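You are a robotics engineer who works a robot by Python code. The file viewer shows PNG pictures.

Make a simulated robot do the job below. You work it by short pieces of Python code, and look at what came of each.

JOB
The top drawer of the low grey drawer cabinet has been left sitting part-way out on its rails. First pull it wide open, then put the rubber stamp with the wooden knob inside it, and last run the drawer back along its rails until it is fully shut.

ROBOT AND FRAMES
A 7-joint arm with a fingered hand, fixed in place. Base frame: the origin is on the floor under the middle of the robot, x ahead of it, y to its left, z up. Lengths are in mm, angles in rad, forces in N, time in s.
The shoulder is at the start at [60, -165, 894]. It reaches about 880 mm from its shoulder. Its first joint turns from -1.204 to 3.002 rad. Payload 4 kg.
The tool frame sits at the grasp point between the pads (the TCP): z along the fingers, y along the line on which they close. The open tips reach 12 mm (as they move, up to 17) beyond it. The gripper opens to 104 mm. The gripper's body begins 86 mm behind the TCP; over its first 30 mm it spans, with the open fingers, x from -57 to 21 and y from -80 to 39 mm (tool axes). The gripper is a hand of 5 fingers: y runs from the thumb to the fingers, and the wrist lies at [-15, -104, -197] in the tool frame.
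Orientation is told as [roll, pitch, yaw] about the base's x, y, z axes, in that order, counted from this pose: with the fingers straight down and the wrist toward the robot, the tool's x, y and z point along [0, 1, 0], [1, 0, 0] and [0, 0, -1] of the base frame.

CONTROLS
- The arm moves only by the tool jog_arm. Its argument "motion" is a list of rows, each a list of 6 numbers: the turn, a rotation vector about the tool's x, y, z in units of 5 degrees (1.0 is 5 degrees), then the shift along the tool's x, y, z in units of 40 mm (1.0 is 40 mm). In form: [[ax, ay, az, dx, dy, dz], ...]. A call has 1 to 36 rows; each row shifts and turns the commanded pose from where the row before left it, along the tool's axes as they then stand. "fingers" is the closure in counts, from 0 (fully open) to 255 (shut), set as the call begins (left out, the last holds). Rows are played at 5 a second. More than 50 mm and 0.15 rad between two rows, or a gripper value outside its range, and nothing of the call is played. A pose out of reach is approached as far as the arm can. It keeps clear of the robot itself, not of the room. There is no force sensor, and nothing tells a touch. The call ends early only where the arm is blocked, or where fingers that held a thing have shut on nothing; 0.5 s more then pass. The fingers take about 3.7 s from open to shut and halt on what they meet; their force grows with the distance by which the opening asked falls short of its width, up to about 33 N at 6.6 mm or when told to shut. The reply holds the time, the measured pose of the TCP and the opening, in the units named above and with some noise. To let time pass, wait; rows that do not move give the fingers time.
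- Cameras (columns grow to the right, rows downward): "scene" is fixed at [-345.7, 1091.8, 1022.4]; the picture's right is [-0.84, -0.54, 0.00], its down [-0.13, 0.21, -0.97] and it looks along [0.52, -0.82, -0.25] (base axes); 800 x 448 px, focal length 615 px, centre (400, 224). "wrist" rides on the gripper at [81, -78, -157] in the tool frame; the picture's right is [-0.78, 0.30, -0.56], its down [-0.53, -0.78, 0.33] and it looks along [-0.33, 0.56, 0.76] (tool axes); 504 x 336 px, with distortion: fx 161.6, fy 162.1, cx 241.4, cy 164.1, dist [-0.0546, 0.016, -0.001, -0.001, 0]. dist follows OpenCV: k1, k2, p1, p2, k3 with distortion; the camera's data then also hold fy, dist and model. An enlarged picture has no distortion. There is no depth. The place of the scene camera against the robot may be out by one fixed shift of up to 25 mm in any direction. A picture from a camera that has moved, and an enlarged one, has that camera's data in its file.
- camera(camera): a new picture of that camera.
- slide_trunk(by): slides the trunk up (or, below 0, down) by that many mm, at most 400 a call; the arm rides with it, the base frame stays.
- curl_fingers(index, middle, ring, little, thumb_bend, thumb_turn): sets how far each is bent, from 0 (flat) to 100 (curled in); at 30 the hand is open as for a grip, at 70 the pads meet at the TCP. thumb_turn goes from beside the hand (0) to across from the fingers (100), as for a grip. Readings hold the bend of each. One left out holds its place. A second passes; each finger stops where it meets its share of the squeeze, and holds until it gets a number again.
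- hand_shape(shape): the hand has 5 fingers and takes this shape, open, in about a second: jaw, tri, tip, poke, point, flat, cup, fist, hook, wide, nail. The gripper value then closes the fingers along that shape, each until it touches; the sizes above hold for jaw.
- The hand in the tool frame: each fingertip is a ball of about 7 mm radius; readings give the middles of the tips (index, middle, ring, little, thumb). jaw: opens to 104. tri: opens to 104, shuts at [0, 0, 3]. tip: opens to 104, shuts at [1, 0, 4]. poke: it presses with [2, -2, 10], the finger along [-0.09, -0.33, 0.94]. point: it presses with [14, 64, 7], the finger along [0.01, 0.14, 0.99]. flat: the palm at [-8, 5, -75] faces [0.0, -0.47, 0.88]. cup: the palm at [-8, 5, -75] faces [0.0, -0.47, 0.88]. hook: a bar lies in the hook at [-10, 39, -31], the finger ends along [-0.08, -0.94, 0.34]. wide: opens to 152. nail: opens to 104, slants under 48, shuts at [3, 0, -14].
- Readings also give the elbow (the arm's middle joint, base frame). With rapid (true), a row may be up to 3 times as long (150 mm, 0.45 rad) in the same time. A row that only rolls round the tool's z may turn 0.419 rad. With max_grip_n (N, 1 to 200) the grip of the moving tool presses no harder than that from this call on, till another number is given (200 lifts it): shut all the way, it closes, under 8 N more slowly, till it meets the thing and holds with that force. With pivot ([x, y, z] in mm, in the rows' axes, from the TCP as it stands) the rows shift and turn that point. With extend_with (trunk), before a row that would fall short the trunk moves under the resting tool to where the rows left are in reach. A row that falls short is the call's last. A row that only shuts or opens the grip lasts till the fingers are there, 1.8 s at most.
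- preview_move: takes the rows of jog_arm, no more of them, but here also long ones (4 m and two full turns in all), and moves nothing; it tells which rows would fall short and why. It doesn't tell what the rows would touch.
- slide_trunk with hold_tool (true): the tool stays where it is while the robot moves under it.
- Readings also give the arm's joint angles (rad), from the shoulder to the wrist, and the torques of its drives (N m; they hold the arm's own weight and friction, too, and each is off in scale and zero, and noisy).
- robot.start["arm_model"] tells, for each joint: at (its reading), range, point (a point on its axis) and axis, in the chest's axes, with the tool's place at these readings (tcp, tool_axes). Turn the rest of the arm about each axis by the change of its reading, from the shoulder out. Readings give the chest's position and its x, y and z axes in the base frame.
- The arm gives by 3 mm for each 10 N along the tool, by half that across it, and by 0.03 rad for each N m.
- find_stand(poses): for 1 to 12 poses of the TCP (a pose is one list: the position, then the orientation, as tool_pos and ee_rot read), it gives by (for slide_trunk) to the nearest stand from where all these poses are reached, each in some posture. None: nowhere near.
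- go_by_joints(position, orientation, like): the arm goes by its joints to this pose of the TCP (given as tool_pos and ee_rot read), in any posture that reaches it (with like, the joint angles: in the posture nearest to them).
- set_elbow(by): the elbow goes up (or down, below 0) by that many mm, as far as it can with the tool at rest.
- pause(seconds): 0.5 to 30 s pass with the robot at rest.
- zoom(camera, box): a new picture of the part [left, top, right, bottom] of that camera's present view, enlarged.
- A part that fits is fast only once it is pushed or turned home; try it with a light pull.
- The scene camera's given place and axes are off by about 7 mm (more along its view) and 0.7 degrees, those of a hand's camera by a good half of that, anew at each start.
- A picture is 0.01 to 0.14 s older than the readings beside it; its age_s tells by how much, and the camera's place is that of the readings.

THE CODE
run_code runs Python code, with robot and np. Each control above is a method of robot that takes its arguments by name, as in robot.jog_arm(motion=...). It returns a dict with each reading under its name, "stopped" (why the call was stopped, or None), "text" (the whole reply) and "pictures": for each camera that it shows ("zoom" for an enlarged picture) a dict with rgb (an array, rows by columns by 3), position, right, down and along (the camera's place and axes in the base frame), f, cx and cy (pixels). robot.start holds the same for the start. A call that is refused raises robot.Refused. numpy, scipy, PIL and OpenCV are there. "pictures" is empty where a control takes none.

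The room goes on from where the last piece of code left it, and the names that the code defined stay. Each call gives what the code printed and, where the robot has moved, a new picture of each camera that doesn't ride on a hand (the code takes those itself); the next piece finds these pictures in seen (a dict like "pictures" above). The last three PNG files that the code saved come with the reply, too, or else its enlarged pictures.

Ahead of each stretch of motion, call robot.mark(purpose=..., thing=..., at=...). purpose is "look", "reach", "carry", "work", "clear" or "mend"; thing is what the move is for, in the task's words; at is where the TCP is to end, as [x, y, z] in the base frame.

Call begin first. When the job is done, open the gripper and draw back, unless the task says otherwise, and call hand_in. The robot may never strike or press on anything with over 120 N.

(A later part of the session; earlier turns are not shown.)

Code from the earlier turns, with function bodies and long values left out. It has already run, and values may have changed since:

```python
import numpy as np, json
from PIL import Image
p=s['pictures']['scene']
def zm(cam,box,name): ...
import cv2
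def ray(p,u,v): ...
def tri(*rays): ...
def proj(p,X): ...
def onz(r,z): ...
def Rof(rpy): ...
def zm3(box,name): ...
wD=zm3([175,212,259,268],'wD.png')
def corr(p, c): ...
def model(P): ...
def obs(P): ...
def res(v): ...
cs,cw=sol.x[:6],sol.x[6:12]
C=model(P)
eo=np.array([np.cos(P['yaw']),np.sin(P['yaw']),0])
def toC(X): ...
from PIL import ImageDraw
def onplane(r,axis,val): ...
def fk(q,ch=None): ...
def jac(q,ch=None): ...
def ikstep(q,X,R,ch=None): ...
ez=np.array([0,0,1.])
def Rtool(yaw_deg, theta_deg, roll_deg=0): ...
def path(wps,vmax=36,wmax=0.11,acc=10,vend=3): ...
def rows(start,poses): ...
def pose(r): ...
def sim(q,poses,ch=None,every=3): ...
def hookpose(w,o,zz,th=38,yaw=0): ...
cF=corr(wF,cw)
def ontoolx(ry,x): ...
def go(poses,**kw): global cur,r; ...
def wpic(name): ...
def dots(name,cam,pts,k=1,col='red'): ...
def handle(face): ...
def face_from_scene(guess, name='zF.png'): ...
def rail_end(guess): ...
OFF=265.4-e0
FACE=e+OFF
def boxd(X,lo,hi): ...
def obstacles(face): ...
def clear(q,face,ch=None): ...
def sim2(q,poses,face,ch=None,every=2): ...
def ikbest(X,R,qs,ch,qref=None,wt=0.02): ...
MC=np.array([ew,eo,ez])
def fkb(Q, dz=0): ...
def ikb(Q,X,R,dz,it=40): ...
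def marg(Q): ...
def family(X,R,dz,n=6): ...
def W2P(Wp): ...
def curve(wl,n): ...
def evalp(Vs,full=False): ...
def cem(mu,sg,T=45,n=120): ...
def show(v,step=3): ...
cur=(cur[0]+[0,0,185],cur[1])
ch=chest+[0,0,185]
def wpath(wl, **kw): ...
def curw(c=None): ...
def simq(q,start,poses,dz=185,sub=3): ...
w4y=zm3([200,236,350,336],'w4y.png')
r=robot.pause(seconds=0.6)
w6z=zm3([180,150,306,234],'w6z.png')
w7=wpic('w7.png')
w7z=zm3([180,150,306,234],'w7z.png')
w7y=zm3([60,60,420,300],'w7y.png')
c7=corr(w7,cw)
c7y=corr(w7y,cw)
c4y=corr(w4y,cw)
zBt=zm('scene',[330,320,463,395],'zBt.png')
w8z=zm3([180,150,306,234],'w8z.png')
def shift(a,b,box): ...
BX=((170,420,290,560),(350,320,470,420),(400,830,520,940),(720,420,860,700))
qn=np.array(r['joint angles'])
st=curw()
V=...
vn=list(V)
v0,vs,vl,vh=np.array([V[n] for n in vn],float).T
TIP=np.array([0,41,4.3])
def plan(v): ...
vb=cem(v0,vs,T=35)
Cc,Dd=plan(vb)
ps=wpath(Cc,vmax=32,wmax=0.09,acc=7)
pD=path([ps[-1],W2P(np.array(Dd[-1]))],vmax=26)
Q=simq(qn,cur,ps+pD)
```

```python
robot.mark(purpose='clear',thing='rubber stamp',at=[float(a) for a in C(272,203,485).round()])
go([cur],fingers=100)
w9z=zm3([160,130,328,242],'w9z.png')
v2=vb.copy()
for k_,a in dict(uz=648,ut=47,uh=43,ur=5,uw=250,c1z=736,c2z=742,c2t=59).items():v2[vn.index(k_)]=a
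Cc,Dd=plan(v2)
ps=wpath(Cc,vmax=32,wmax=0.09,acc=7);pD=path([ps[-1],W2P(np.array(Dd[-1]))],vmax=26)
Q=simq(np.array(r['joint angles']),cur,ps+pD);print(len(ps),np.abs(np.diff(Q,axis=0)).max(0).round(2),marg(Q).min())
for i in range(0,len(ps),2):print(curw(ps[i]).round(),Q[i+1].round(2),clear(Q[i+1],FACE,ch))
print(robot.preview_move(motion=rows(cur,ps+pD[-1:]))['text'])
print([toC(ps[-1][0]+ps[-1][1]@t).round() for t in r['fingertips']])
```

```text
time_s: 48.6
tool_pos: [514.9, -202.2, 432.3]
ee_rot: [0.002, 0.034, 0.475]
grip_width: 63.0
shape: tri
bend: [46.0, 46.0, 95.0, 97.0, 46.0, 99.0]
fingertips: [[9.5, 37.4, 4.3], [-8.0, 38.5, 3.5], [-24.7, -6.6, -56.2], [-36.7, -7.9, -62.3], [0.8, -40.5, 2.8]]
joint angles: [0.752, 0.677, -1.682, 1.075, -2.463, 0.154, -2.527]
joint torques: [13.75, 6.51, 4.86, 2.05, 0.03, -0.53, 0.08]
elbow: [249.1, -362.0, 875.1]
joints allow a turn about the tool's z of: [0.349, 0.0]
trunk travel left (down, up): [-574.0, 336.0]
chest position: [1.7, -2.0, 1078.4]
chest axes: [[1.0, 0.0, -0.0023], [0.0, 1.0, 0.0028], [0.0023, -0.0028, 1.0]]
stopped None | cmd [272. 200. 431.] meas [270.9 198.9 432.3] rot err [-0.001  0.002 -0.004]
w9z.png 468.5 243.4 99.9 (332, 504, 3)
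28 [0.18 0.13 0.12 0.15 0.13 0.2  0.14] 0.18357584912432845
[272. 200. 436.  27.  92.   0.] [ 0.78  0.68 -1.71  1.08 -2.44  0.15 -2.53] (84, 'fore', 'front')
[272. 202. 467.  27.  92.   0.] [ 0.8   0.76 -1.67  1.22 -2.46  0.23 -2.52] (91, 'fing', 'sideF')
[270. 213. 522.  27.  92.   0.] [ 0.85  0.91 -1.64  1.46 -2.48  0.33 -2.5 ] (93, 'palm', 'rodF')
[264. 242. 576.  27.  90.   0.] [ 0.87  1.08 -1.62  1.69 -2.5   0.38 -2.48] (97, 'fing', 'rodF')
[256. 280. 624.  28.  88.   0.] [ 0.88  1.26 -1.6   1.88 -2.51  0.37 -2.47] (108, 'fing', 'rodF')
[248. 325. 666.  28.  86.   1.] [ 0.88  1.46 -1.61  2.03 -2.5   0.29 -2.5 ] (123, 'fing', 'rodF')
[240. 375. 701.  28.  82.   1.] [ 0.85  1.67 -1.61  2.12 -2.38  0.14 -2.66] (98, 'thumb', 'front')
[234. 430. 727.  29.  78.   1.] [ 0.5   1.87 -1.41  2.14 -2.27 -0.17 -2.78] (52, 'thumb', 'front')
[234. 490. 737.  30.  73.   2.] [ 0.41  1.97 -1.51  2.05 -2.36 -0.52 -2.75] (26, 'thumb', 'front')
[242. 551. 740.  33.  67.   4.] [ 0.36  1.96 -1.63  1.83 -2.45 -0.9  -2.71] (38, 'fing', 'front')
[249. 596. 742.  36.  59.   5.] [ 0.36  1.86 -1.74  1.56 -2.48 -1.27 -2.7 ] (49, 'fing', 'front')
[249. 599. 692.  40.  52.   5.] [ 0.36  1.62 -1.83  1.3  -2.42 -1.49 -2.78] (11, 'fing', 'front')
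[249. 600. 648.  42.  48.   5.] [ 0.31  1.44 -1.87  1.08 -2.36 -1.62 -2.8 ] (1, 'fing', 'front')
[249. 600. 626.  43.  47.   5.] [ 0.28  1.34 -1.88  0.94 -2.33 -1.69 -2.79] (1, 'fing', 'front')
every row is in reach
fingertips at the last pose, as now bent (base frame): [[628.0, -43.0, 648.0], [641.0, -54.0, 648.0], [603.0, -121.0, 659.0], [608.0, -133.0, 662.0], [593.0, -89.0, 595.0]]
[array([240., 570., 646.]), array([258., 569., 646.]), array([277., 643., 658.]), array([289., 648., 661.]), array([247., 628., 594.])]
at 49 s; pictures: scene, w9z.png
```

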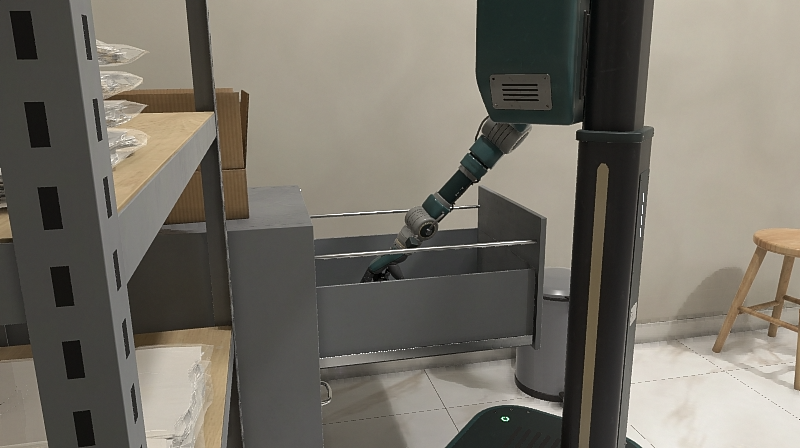

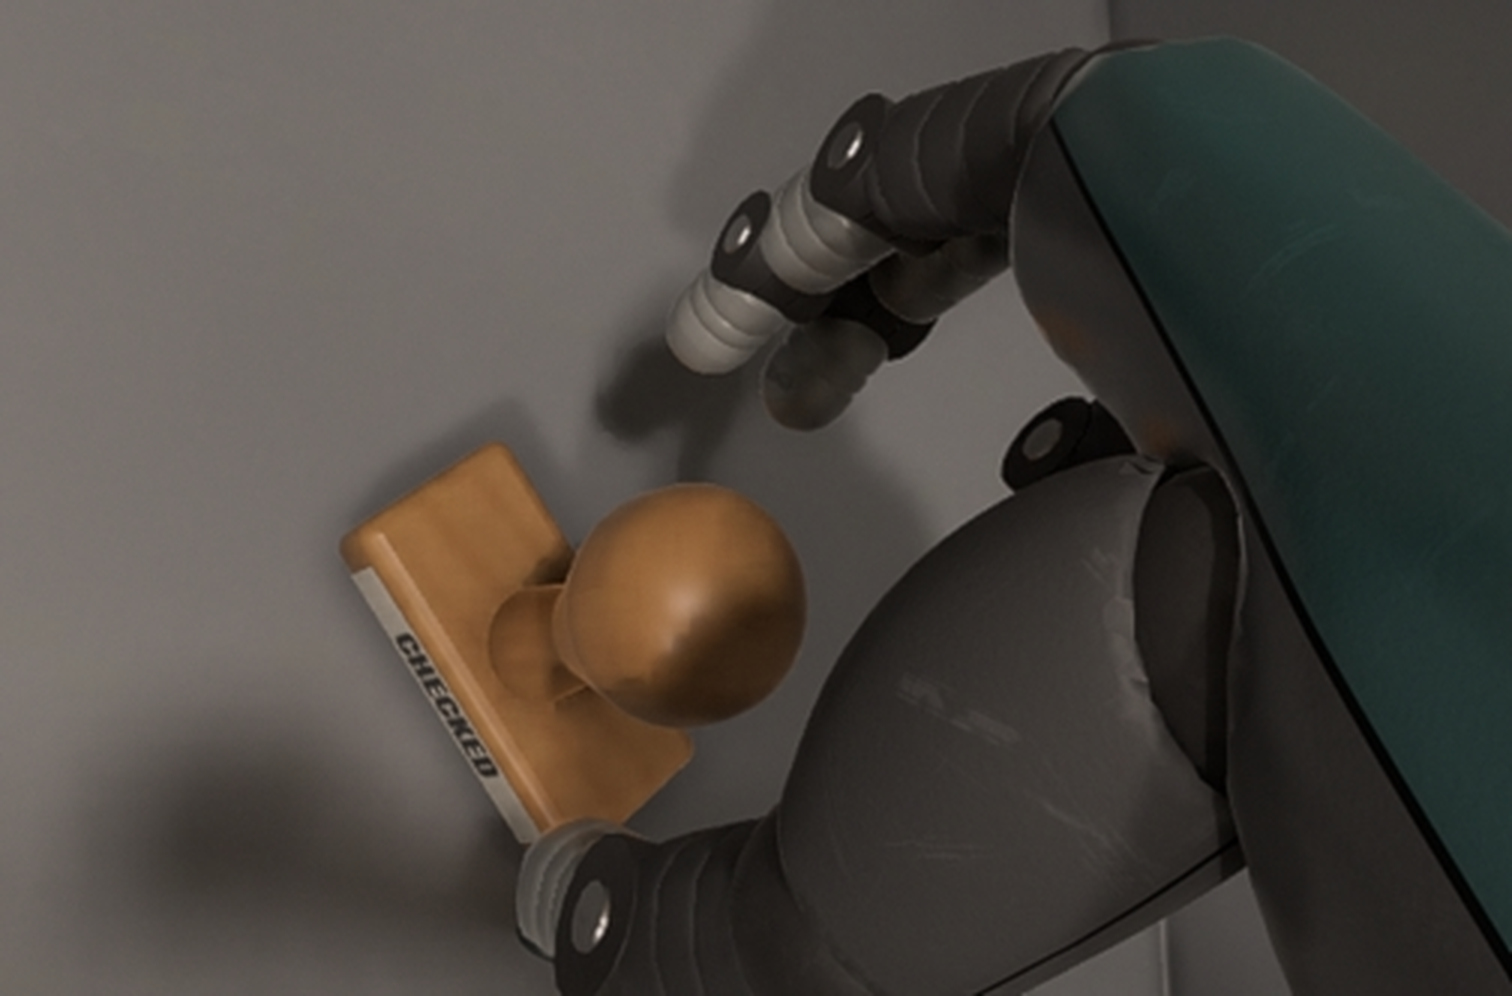

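```python
robot.mark(purpose='reach',thing='front of the top drawer',at=[float(a) for a in ps[-1][0].round()])
go(ps)
e,c_,zf=rail_end(541);print('face',e+OFF)
X,R=pose(r);print([toC(X+R@t).round(1) for t in r['fingertips']])
w10=wpic('w10.png')
zS=zm('scene',[290,140,610,320],'zS.png')
end=(cur[0]-eo*(toC(cur[0])[1]-52),cur[1])
pD=path([cur,end],vmax=26,acc=4,vend=3)
print(len(pD),[round(float(toC(x)[1])) for x,_ in pD]);Q=simq(np.array(r['joint angles']),cur,pD);print(np.abs(np.diff(Q,axis=0)).max(0).round(2),marg(Q).min())
print(robot.preview_move(motion=rows(cur,pD+[(end[0]-25*eo,end[1])]))['text'])
```

```text
time_s: 55.2
tool_pos: [215.7, -467.8, 624.2]
ee_rot: [0.088, -0.753, 0.752]
grip_width: 62.8
shape: tri
bend: [46.0, 46.0, 95.0, 96.0, 46.0, 99.0]
fingertips: [[9.3, 38.4, 3.9], [-8.0, 38.5, 3.5], [-24.6, -7.2, -54.2], [-36.7, -7.9, -62.3], [0.8, -40.5, 2.8]]
joint angles: [0.391, 1.337, -2.042, 0.967, -2.276, -1.702, -2.833]
joint torques: [2.87, 17.94, 0.89, -1.29, 0.27, -0.95, 0.05]
elbow: [87.5, -491.6, 986.7]
joints allow a turn about the tool's z of: [4.189, -0.349]
trunk travel left (down, up): [-574.0, 336.0]
chest position: [0.4, -5.5, 1078.6]
chest axes: [[1.0, 0.0, -0.0004], [0.0, 1.0, 0.0045], [0.0004, -0.0045, 1.0]]
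stopped None | cmd [249.2 600.1 623.2] meas [246.6 598.3 624.2] rot err [-0.002  0.002 -0.001]
face 541.25
[array([238. , 567.8, 648.2]), array([255.3, 567.6, 647.5]), array([274.4, 640. , 657.1]), array([287. , 645.7, 661.7]), array([244.6, 625.9, 594.5])]
zS.png {'position': array([-345.7, 1091.8, 1022.4]), 'right': array([-0.843, -0.537,  0.   ]), 'down': array([-0.132,  0.208, -0.969]), 'along': array([ 0.521, -0.817, -0.246]), 'f': 1531.7, 'cx': 275.6, 'cy': 209.1, 'age_s': 0.099} (448, 800, 3)
28 [597, 590, 579, 564, 545, 522, 497, 471, 445, 420, 394, 369, 343, 317, 292, 266, 241, 215, 189, 164, 139, 117, 98, 83, 70, 61, 55, 52]
[0.04 0.05 0.02 0.06 0.02 0.08 0.02] 0.12911005658578256
every row is in reach
fingertips at the last pose, as now bent (base frame): [[636.0, -35.0, 648.0], [648.0, -47.0, 647.0], [610.0, -113.0, 658.0], [615.0, -125.0, 661.0], [600.0, -82.0, 595.0]]
at 55 s; pictures: scene, w10.png, zS.png
```

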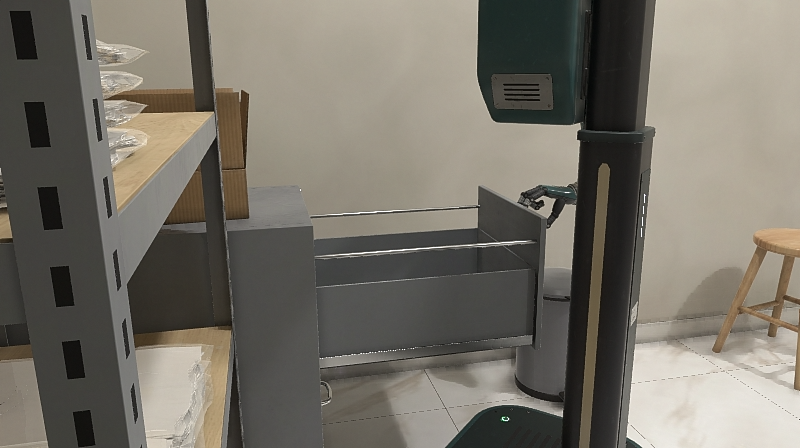

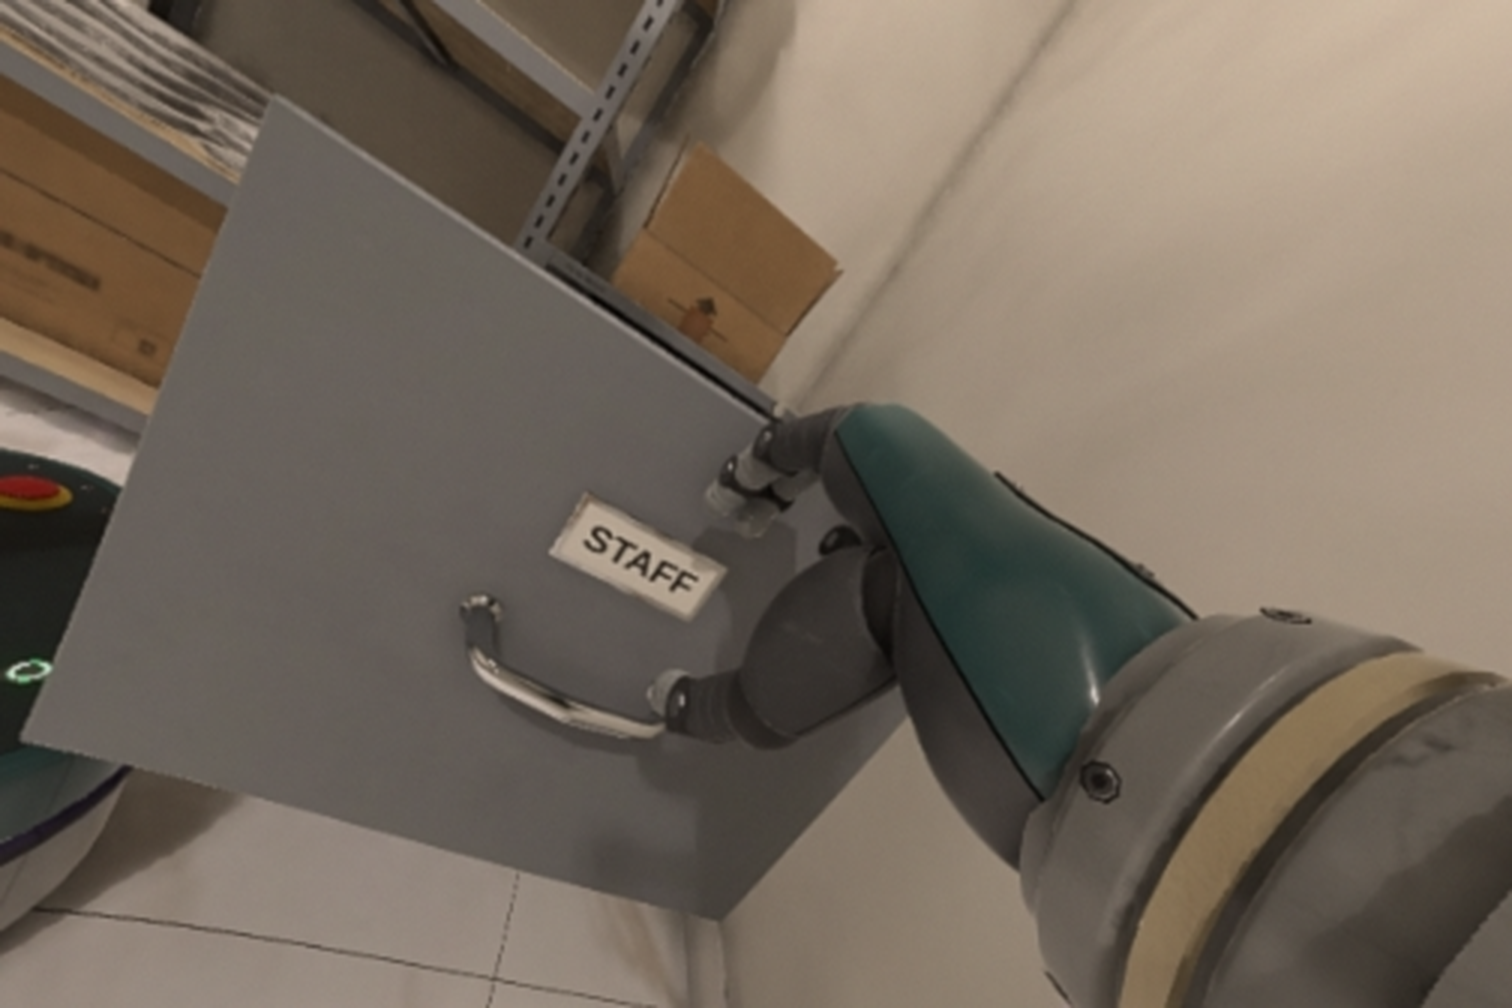

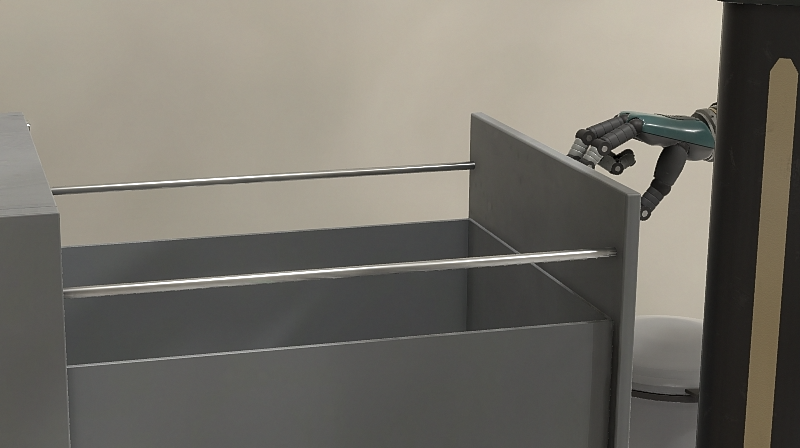

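```python
end=(cur[0]-eo*(toC(cur[0])[1]-36.5),cur[1])
pD=path([cur,end],vmax=26,acc=3.5,vend=1.5)
print([round(float(toC(x)[1])) for x,_ in pD])
robot.mark(purpose='work',thing='top drawer, push it fully shut',at=[float(a) for a in end[0].round()])
go(pD)
X,R=pose(r);print([toC(X+R@t).round(1) for t in r['fingertips']])
w11=wpic('w11.png')
w11z=zm3([0,0,240,160],'w11z.png')
zS=zm('scene',[220,160,420,448],'zS.png')
```

```text
[597, 591, 582, 568, 552, 532, 508, 483, 457, 431, 406, 380, 354, 329, 303, 277, 252, 226, 201, 175, 149, 126, 105, 87, 72, 59, 49, 42, 38, 36]
time_s: 61.5
tool_pos: [612.6, -72.5, 624.8]
ee_rot: [0.086, -0.758, 0.749]
grip_width: 62.4
shape: tri
bend: [46.0, 47.0, 95.0, 96.0, 46.0, 99.0]
fingertips: [[7.9, 38.0, 3.3], [-9.4, 37.4, 4.2], [-24.6, -7.2, -54.2], [-36.7, -7.9, -62.3], [0.8, -40.5, 2.8]]
joint angles: [0.925, 0.686, -1.742, 1.173, -2.199, -0.564, -2.84]
joint torques: [16.04, 1.73, 7.31, 2.09, 0.38, -0.88, -0.04]
elbow: [279.3, -364.5, 912.7]
joints allow a turn about the tool's z of: [0.349, -1.222]
trunk travel left (down, up): [-574.0, 336.0]
chest position: [2.2, -3.1, 1080.6]
chest axes: [[1.0, -0.0007, -0.0016], [0.0007, 1.0, 0.0032], [0.0016, -0.0032, 1.0]]
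stopped None | cmd [249.2  36.5 623.2] meas [248.5  38.1 624.8] rot err [-0.008 -0.002  0.   ]
[array([241.5,   8.4, 649. ]), array([258.7,   7.9, 646.9]), array([276.1,  80.1, 657.5]), array([288.6,  85.9, 662.2]), array([246.4,  65.6, 595. ])]
w11z.png 321.5 501.9 339.3 (332, 504, 3)
zS.png {'position': array([-345.7, 1091.8, 1022.4]), 'right': array([-0.843, -0.537,  0.   ]), 'down': array([-0.132,  0.208, -0.969]), 'along': array([ 0.521, -0.817, -0.246]), 'f': 957.3, 'cx': 524.4, 'cy': 99.6, 'age_s': 0.085} (448, 800, 3)
at 62 s; pictures: scene, w11.png, w11z.png, zS.png
```

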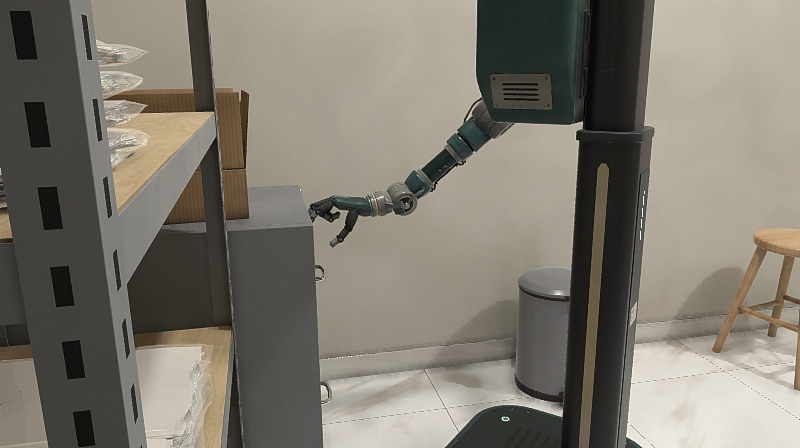

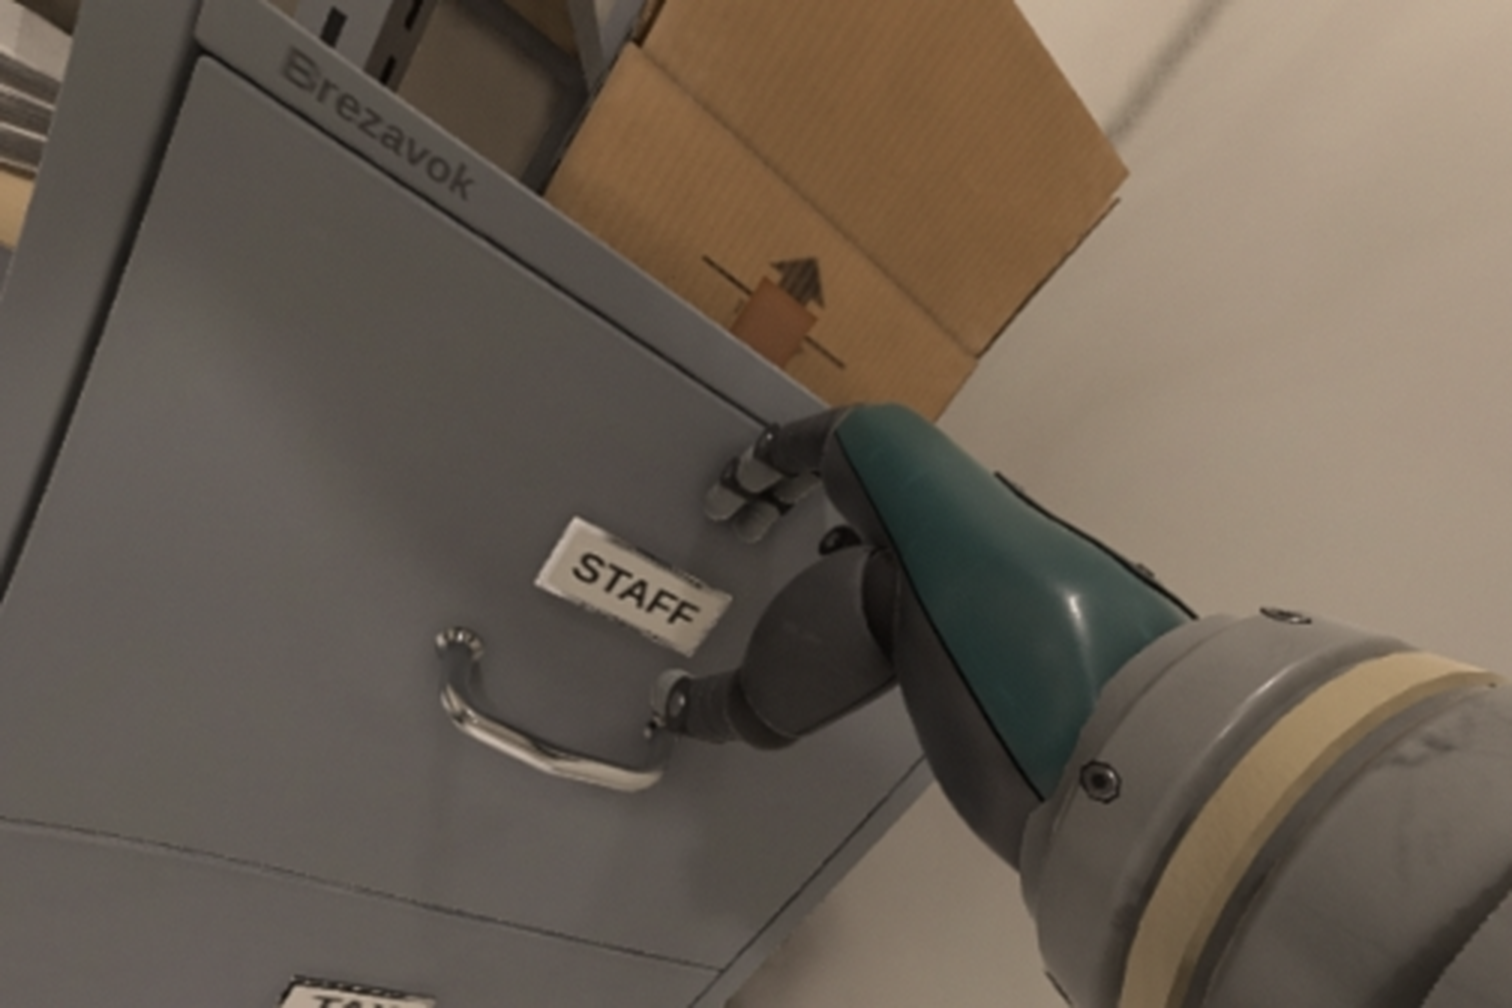

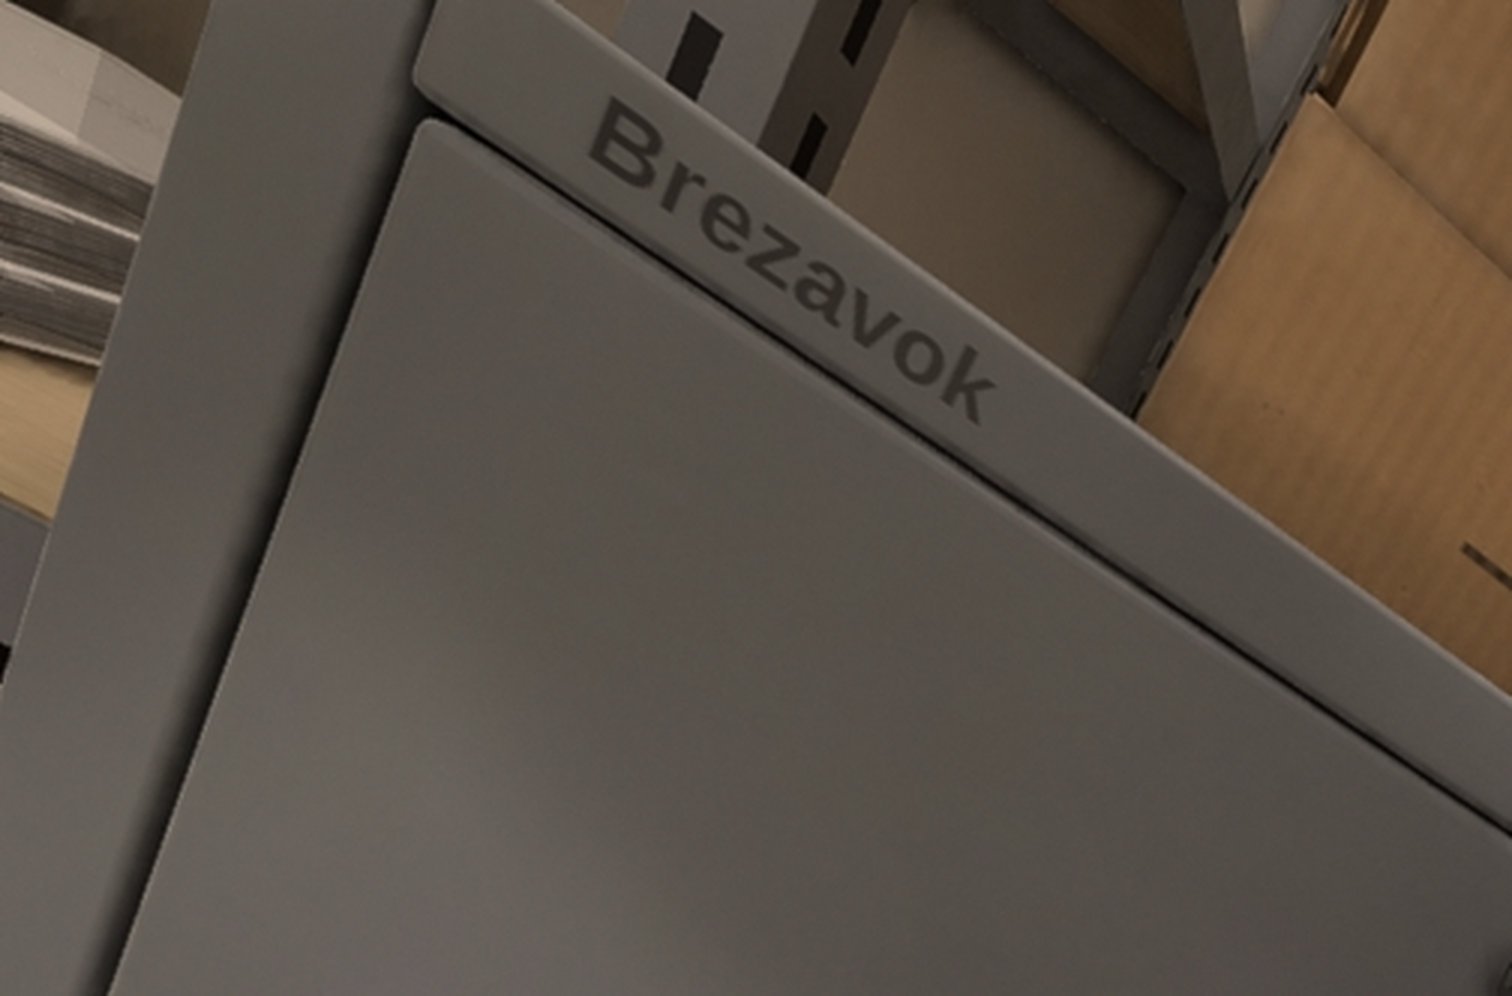

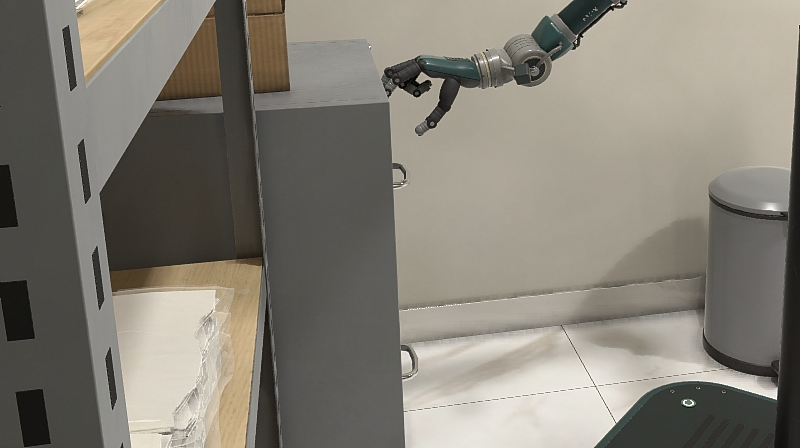

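```python
w12=zm3([200,280,284,336],'w12.png')
zT=zm('scene',[260,235,393,310],'zT.png');zU=zm('scene',[270,350,403,425],'zU.png')
def crop(zz,zc):
    c=corr(zz,cs);u,v=proj(c,C(236.5,41,zc));u=int(u);v=int(v)
    im=Image.fromarray(zz['rgb']).crop((u-70,v-70,u+30,v+100)).resize((600,1020),Image.LANCZOS);d=ImageDraw.Draw(im)
    for o in (42,44,46,48,50):
        a,b=(proj(c,C(236.5,o,zc))-[u-70,v-70])*6;d.ellipse([a-2,b-2,a+2,b+2],fill='red');d.text((a-6,b-18),str(o),fill='blue')
    return im
im=Image.new('RGB',(1200,1020));im.paste(crop(zT,526),(0,0));im.paste(crop(zU,191),(600,0));im.save('cmp.png')
import os;os.remove('zT.png');os.remove('zU.png')
```

```text
w12.png 874.3 247.2 -642.3 (332, 504, 3)
zT.png {'position': array([-345.7, 1091.8, 1022.4]), 'right': array([-0.843, -0.537,  0.   ]), 'down': array([-0.132,  0.208, -0.969]), 'along': array([ 0.521, -0.817, -0.246]), 'f': 3676.2, 'cx': 839.0, 'cy': -65.7, 'age_s': 0.085} (448, 800, 3)
zU.png {'position': array([-345.7, 1091.8, 1022.4]), 'right': array([-0.843, -0.537,  0.   ]), 'down': array([-0.132,  0.208, -0.969]), 'along': array([ 0.521, -0.817, -0.246]), 'f': 3676.2, 'cx': 779.3, 'cy': -752.6, 'age_s': 0.085} (448, 800, 3)
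at 62 s; pictures: w12.png, cmp.png
```

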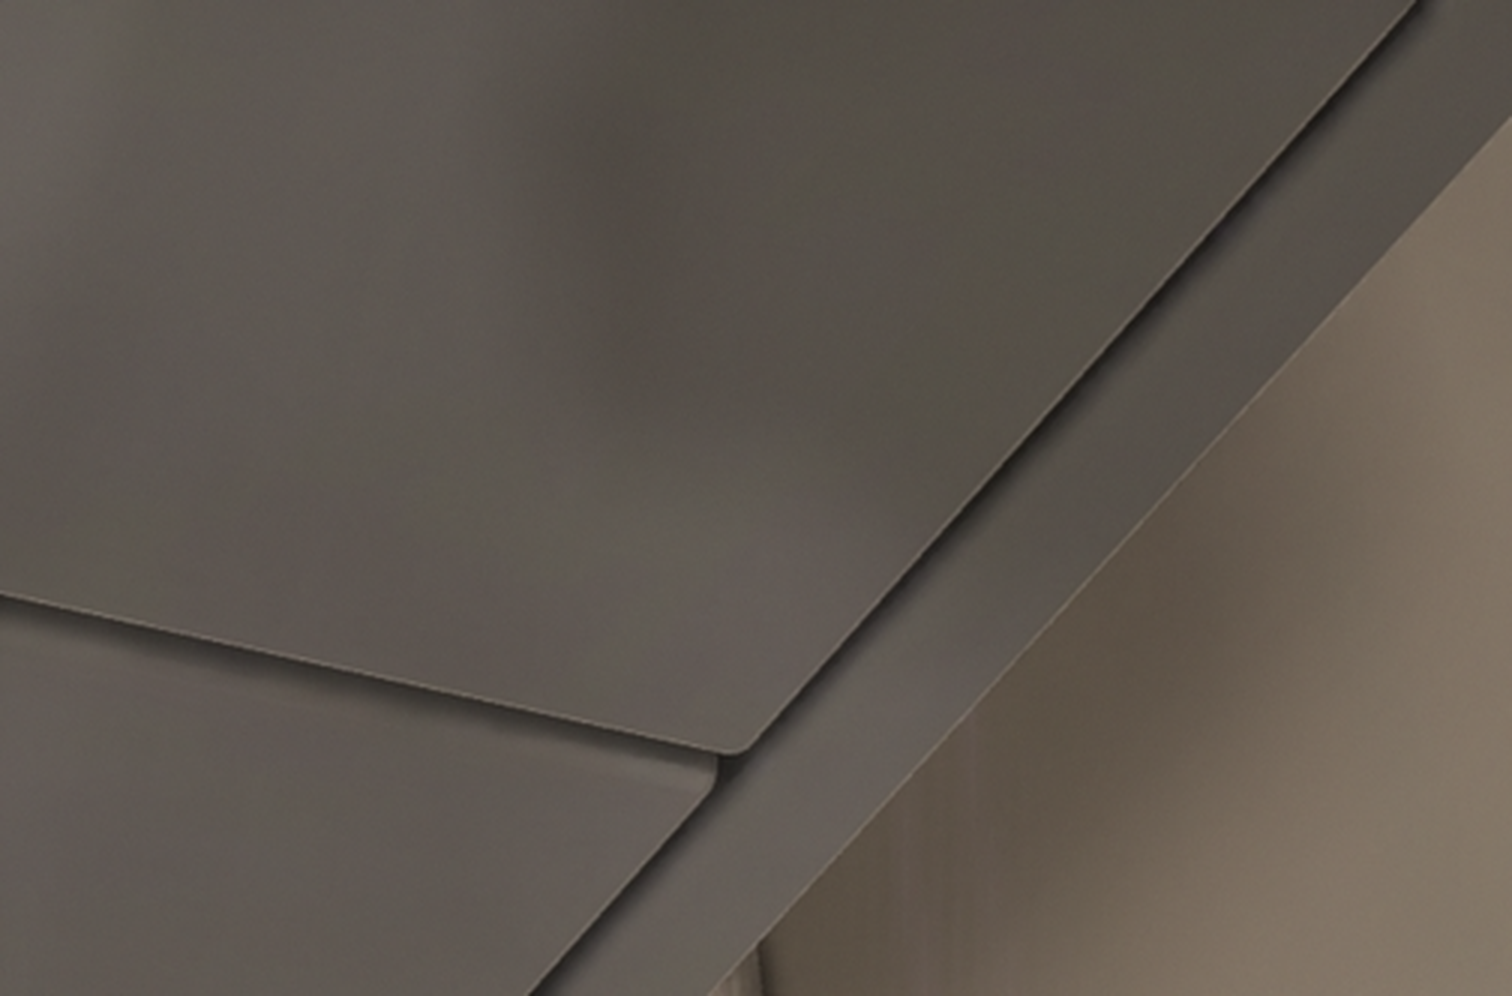

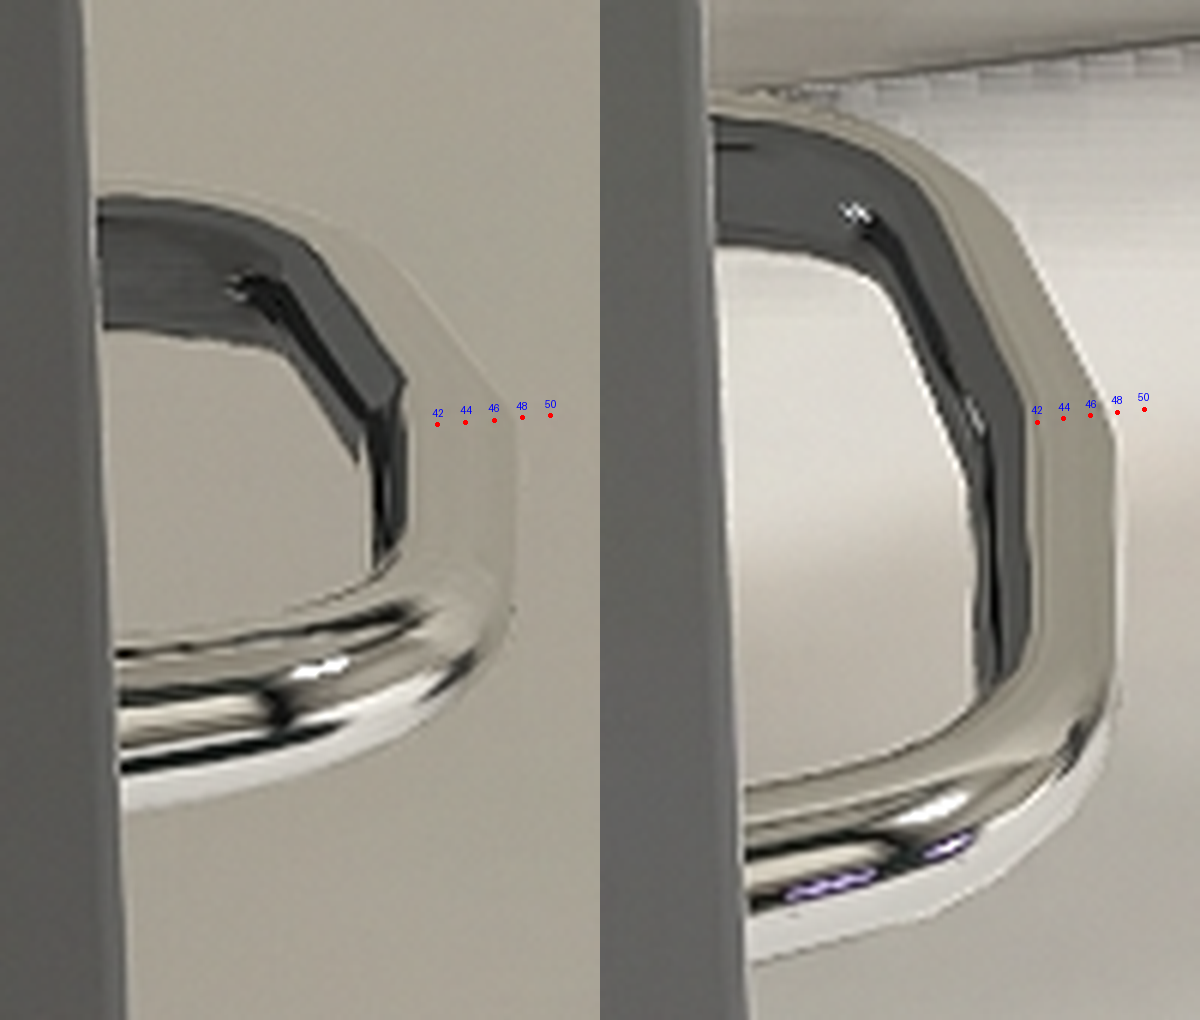

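```python
end=(cur[0]+eo*130+ez*35,cur[1])
ps=path([cur,(cur[0]+eo*30+ez*2,cur[1]),end],vmax=26,acc=9,vend=3)
pv=robot.preview_move(motion=rows(cur,ps))['text'];assert pv.startswith('every row'),pv
robot.mark(purpose='clear',thing='top drawer',at=[float(a) for a in end[0].round()])
go(ps,fingers=0)
w13=wpic('w13.png')
zT=robot.zoom(camera='scene',box=[260,235,393,310])['pictures']['zoom'];zU=robot.zoom(camera='scene',box=[270,350,403,425])['pictures']['zoom']
im=Image.new('RGB',(1200,1020));im.paste(crop(zT,526),(0,0));im.paste(crop(zU,191),(600,0));im.save('cmp.png')
now=robot.camera(camera='scene')['pictures']['scene']['rgb']
Image.fromarray(np.clip(np.abs(now.astype(int)-p['rgb'].astype(int))*3,0,255).astype(np.uint8)).save('diff.png')
```

```text
time_s: 63.8
tool_pos: [521.2, -161.5, 658.3]
ee_rot: [0.086, -0.75, 0.748]
grip_width: 97.4
shape: tri
bend: [32.0, 30.0, 95.0, 96.0, 34.0, 97.0]
fingertips: [[8.0, 56.0, 3.9], [-9.2, 59.1, 3.5], [-24.6, -7.2, -54.2], [-36.7, -7.9, -62.3], [-0.1, -59.0, 1.5]]
joint angles: [0.88, 1.054, -1.745, 1.525, -2.239, -0.607, -2.889]
joint torques: [12.29, 7.57, 6.08, 2.36, 0.11, -1.18, 0.05]
elbow: [203.3, -449.7, 957.9]
joints allow a turn about the tool's z of: [0.175, -0.873]
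trunk travel left (down, up): [-574.0, 336.0]
chest position: [2.6, -3.2, 1080.6]
chest axes: [[1.0, 0.0, -0.002], [0.0, 1.0, 0.0033], [0.002, -0.0033, 1.0]]
stopped None | cmd [249.2 166.5 658.2] meas [246.6 165.7 658.3] rot err [ 0.    -0.003  0.002]
at 65 s; pictures: scene, w13.png, cmp.png, diff.png
```

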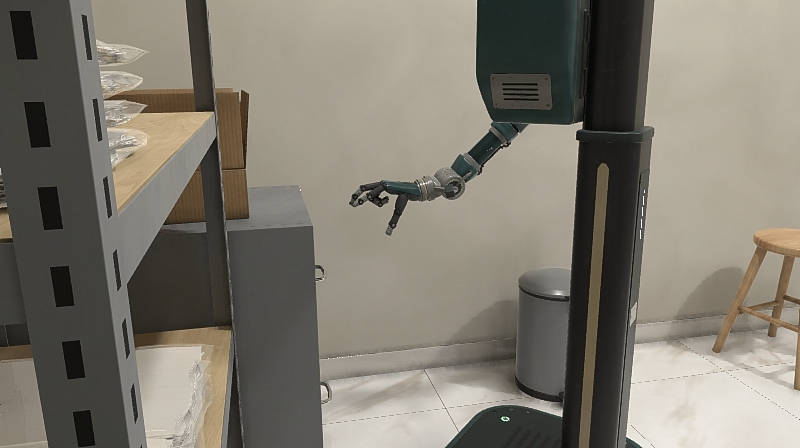

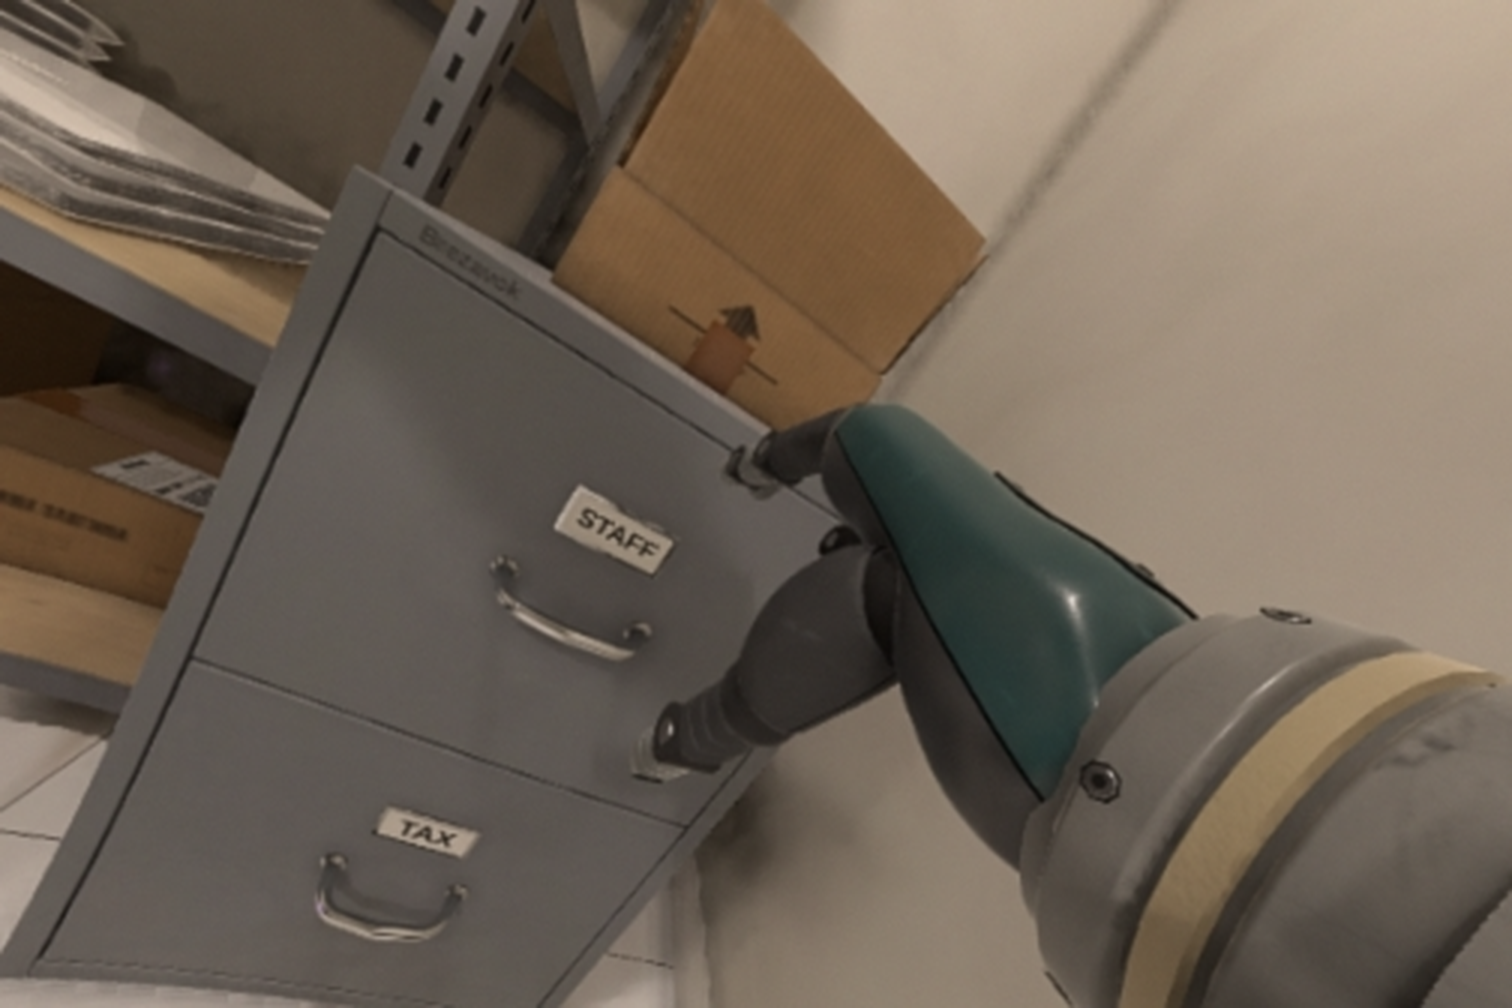

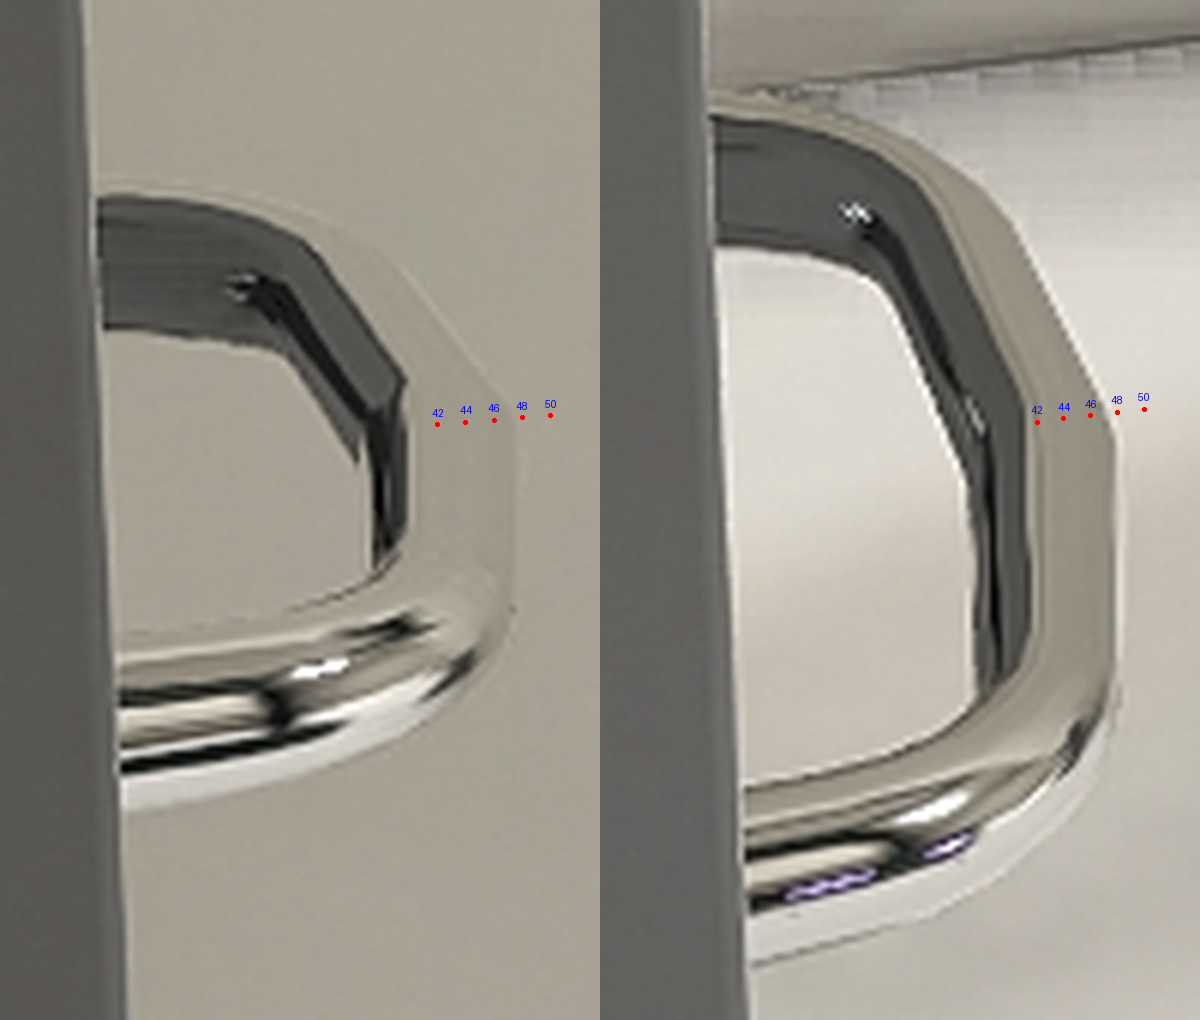

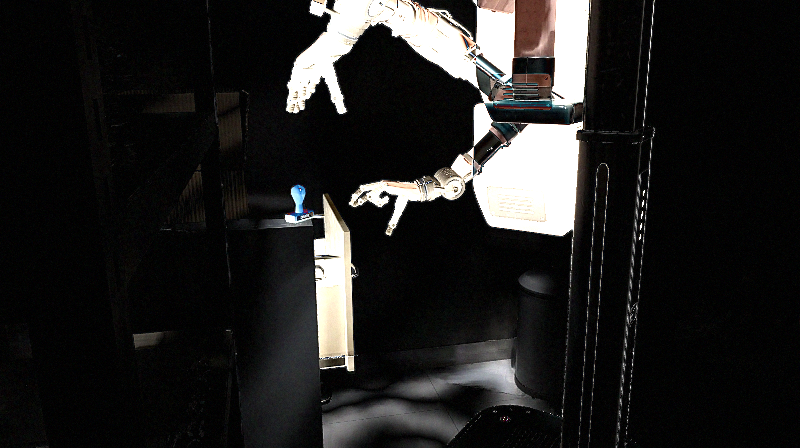

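Request:
hand_in()

```text
Handed in.
```

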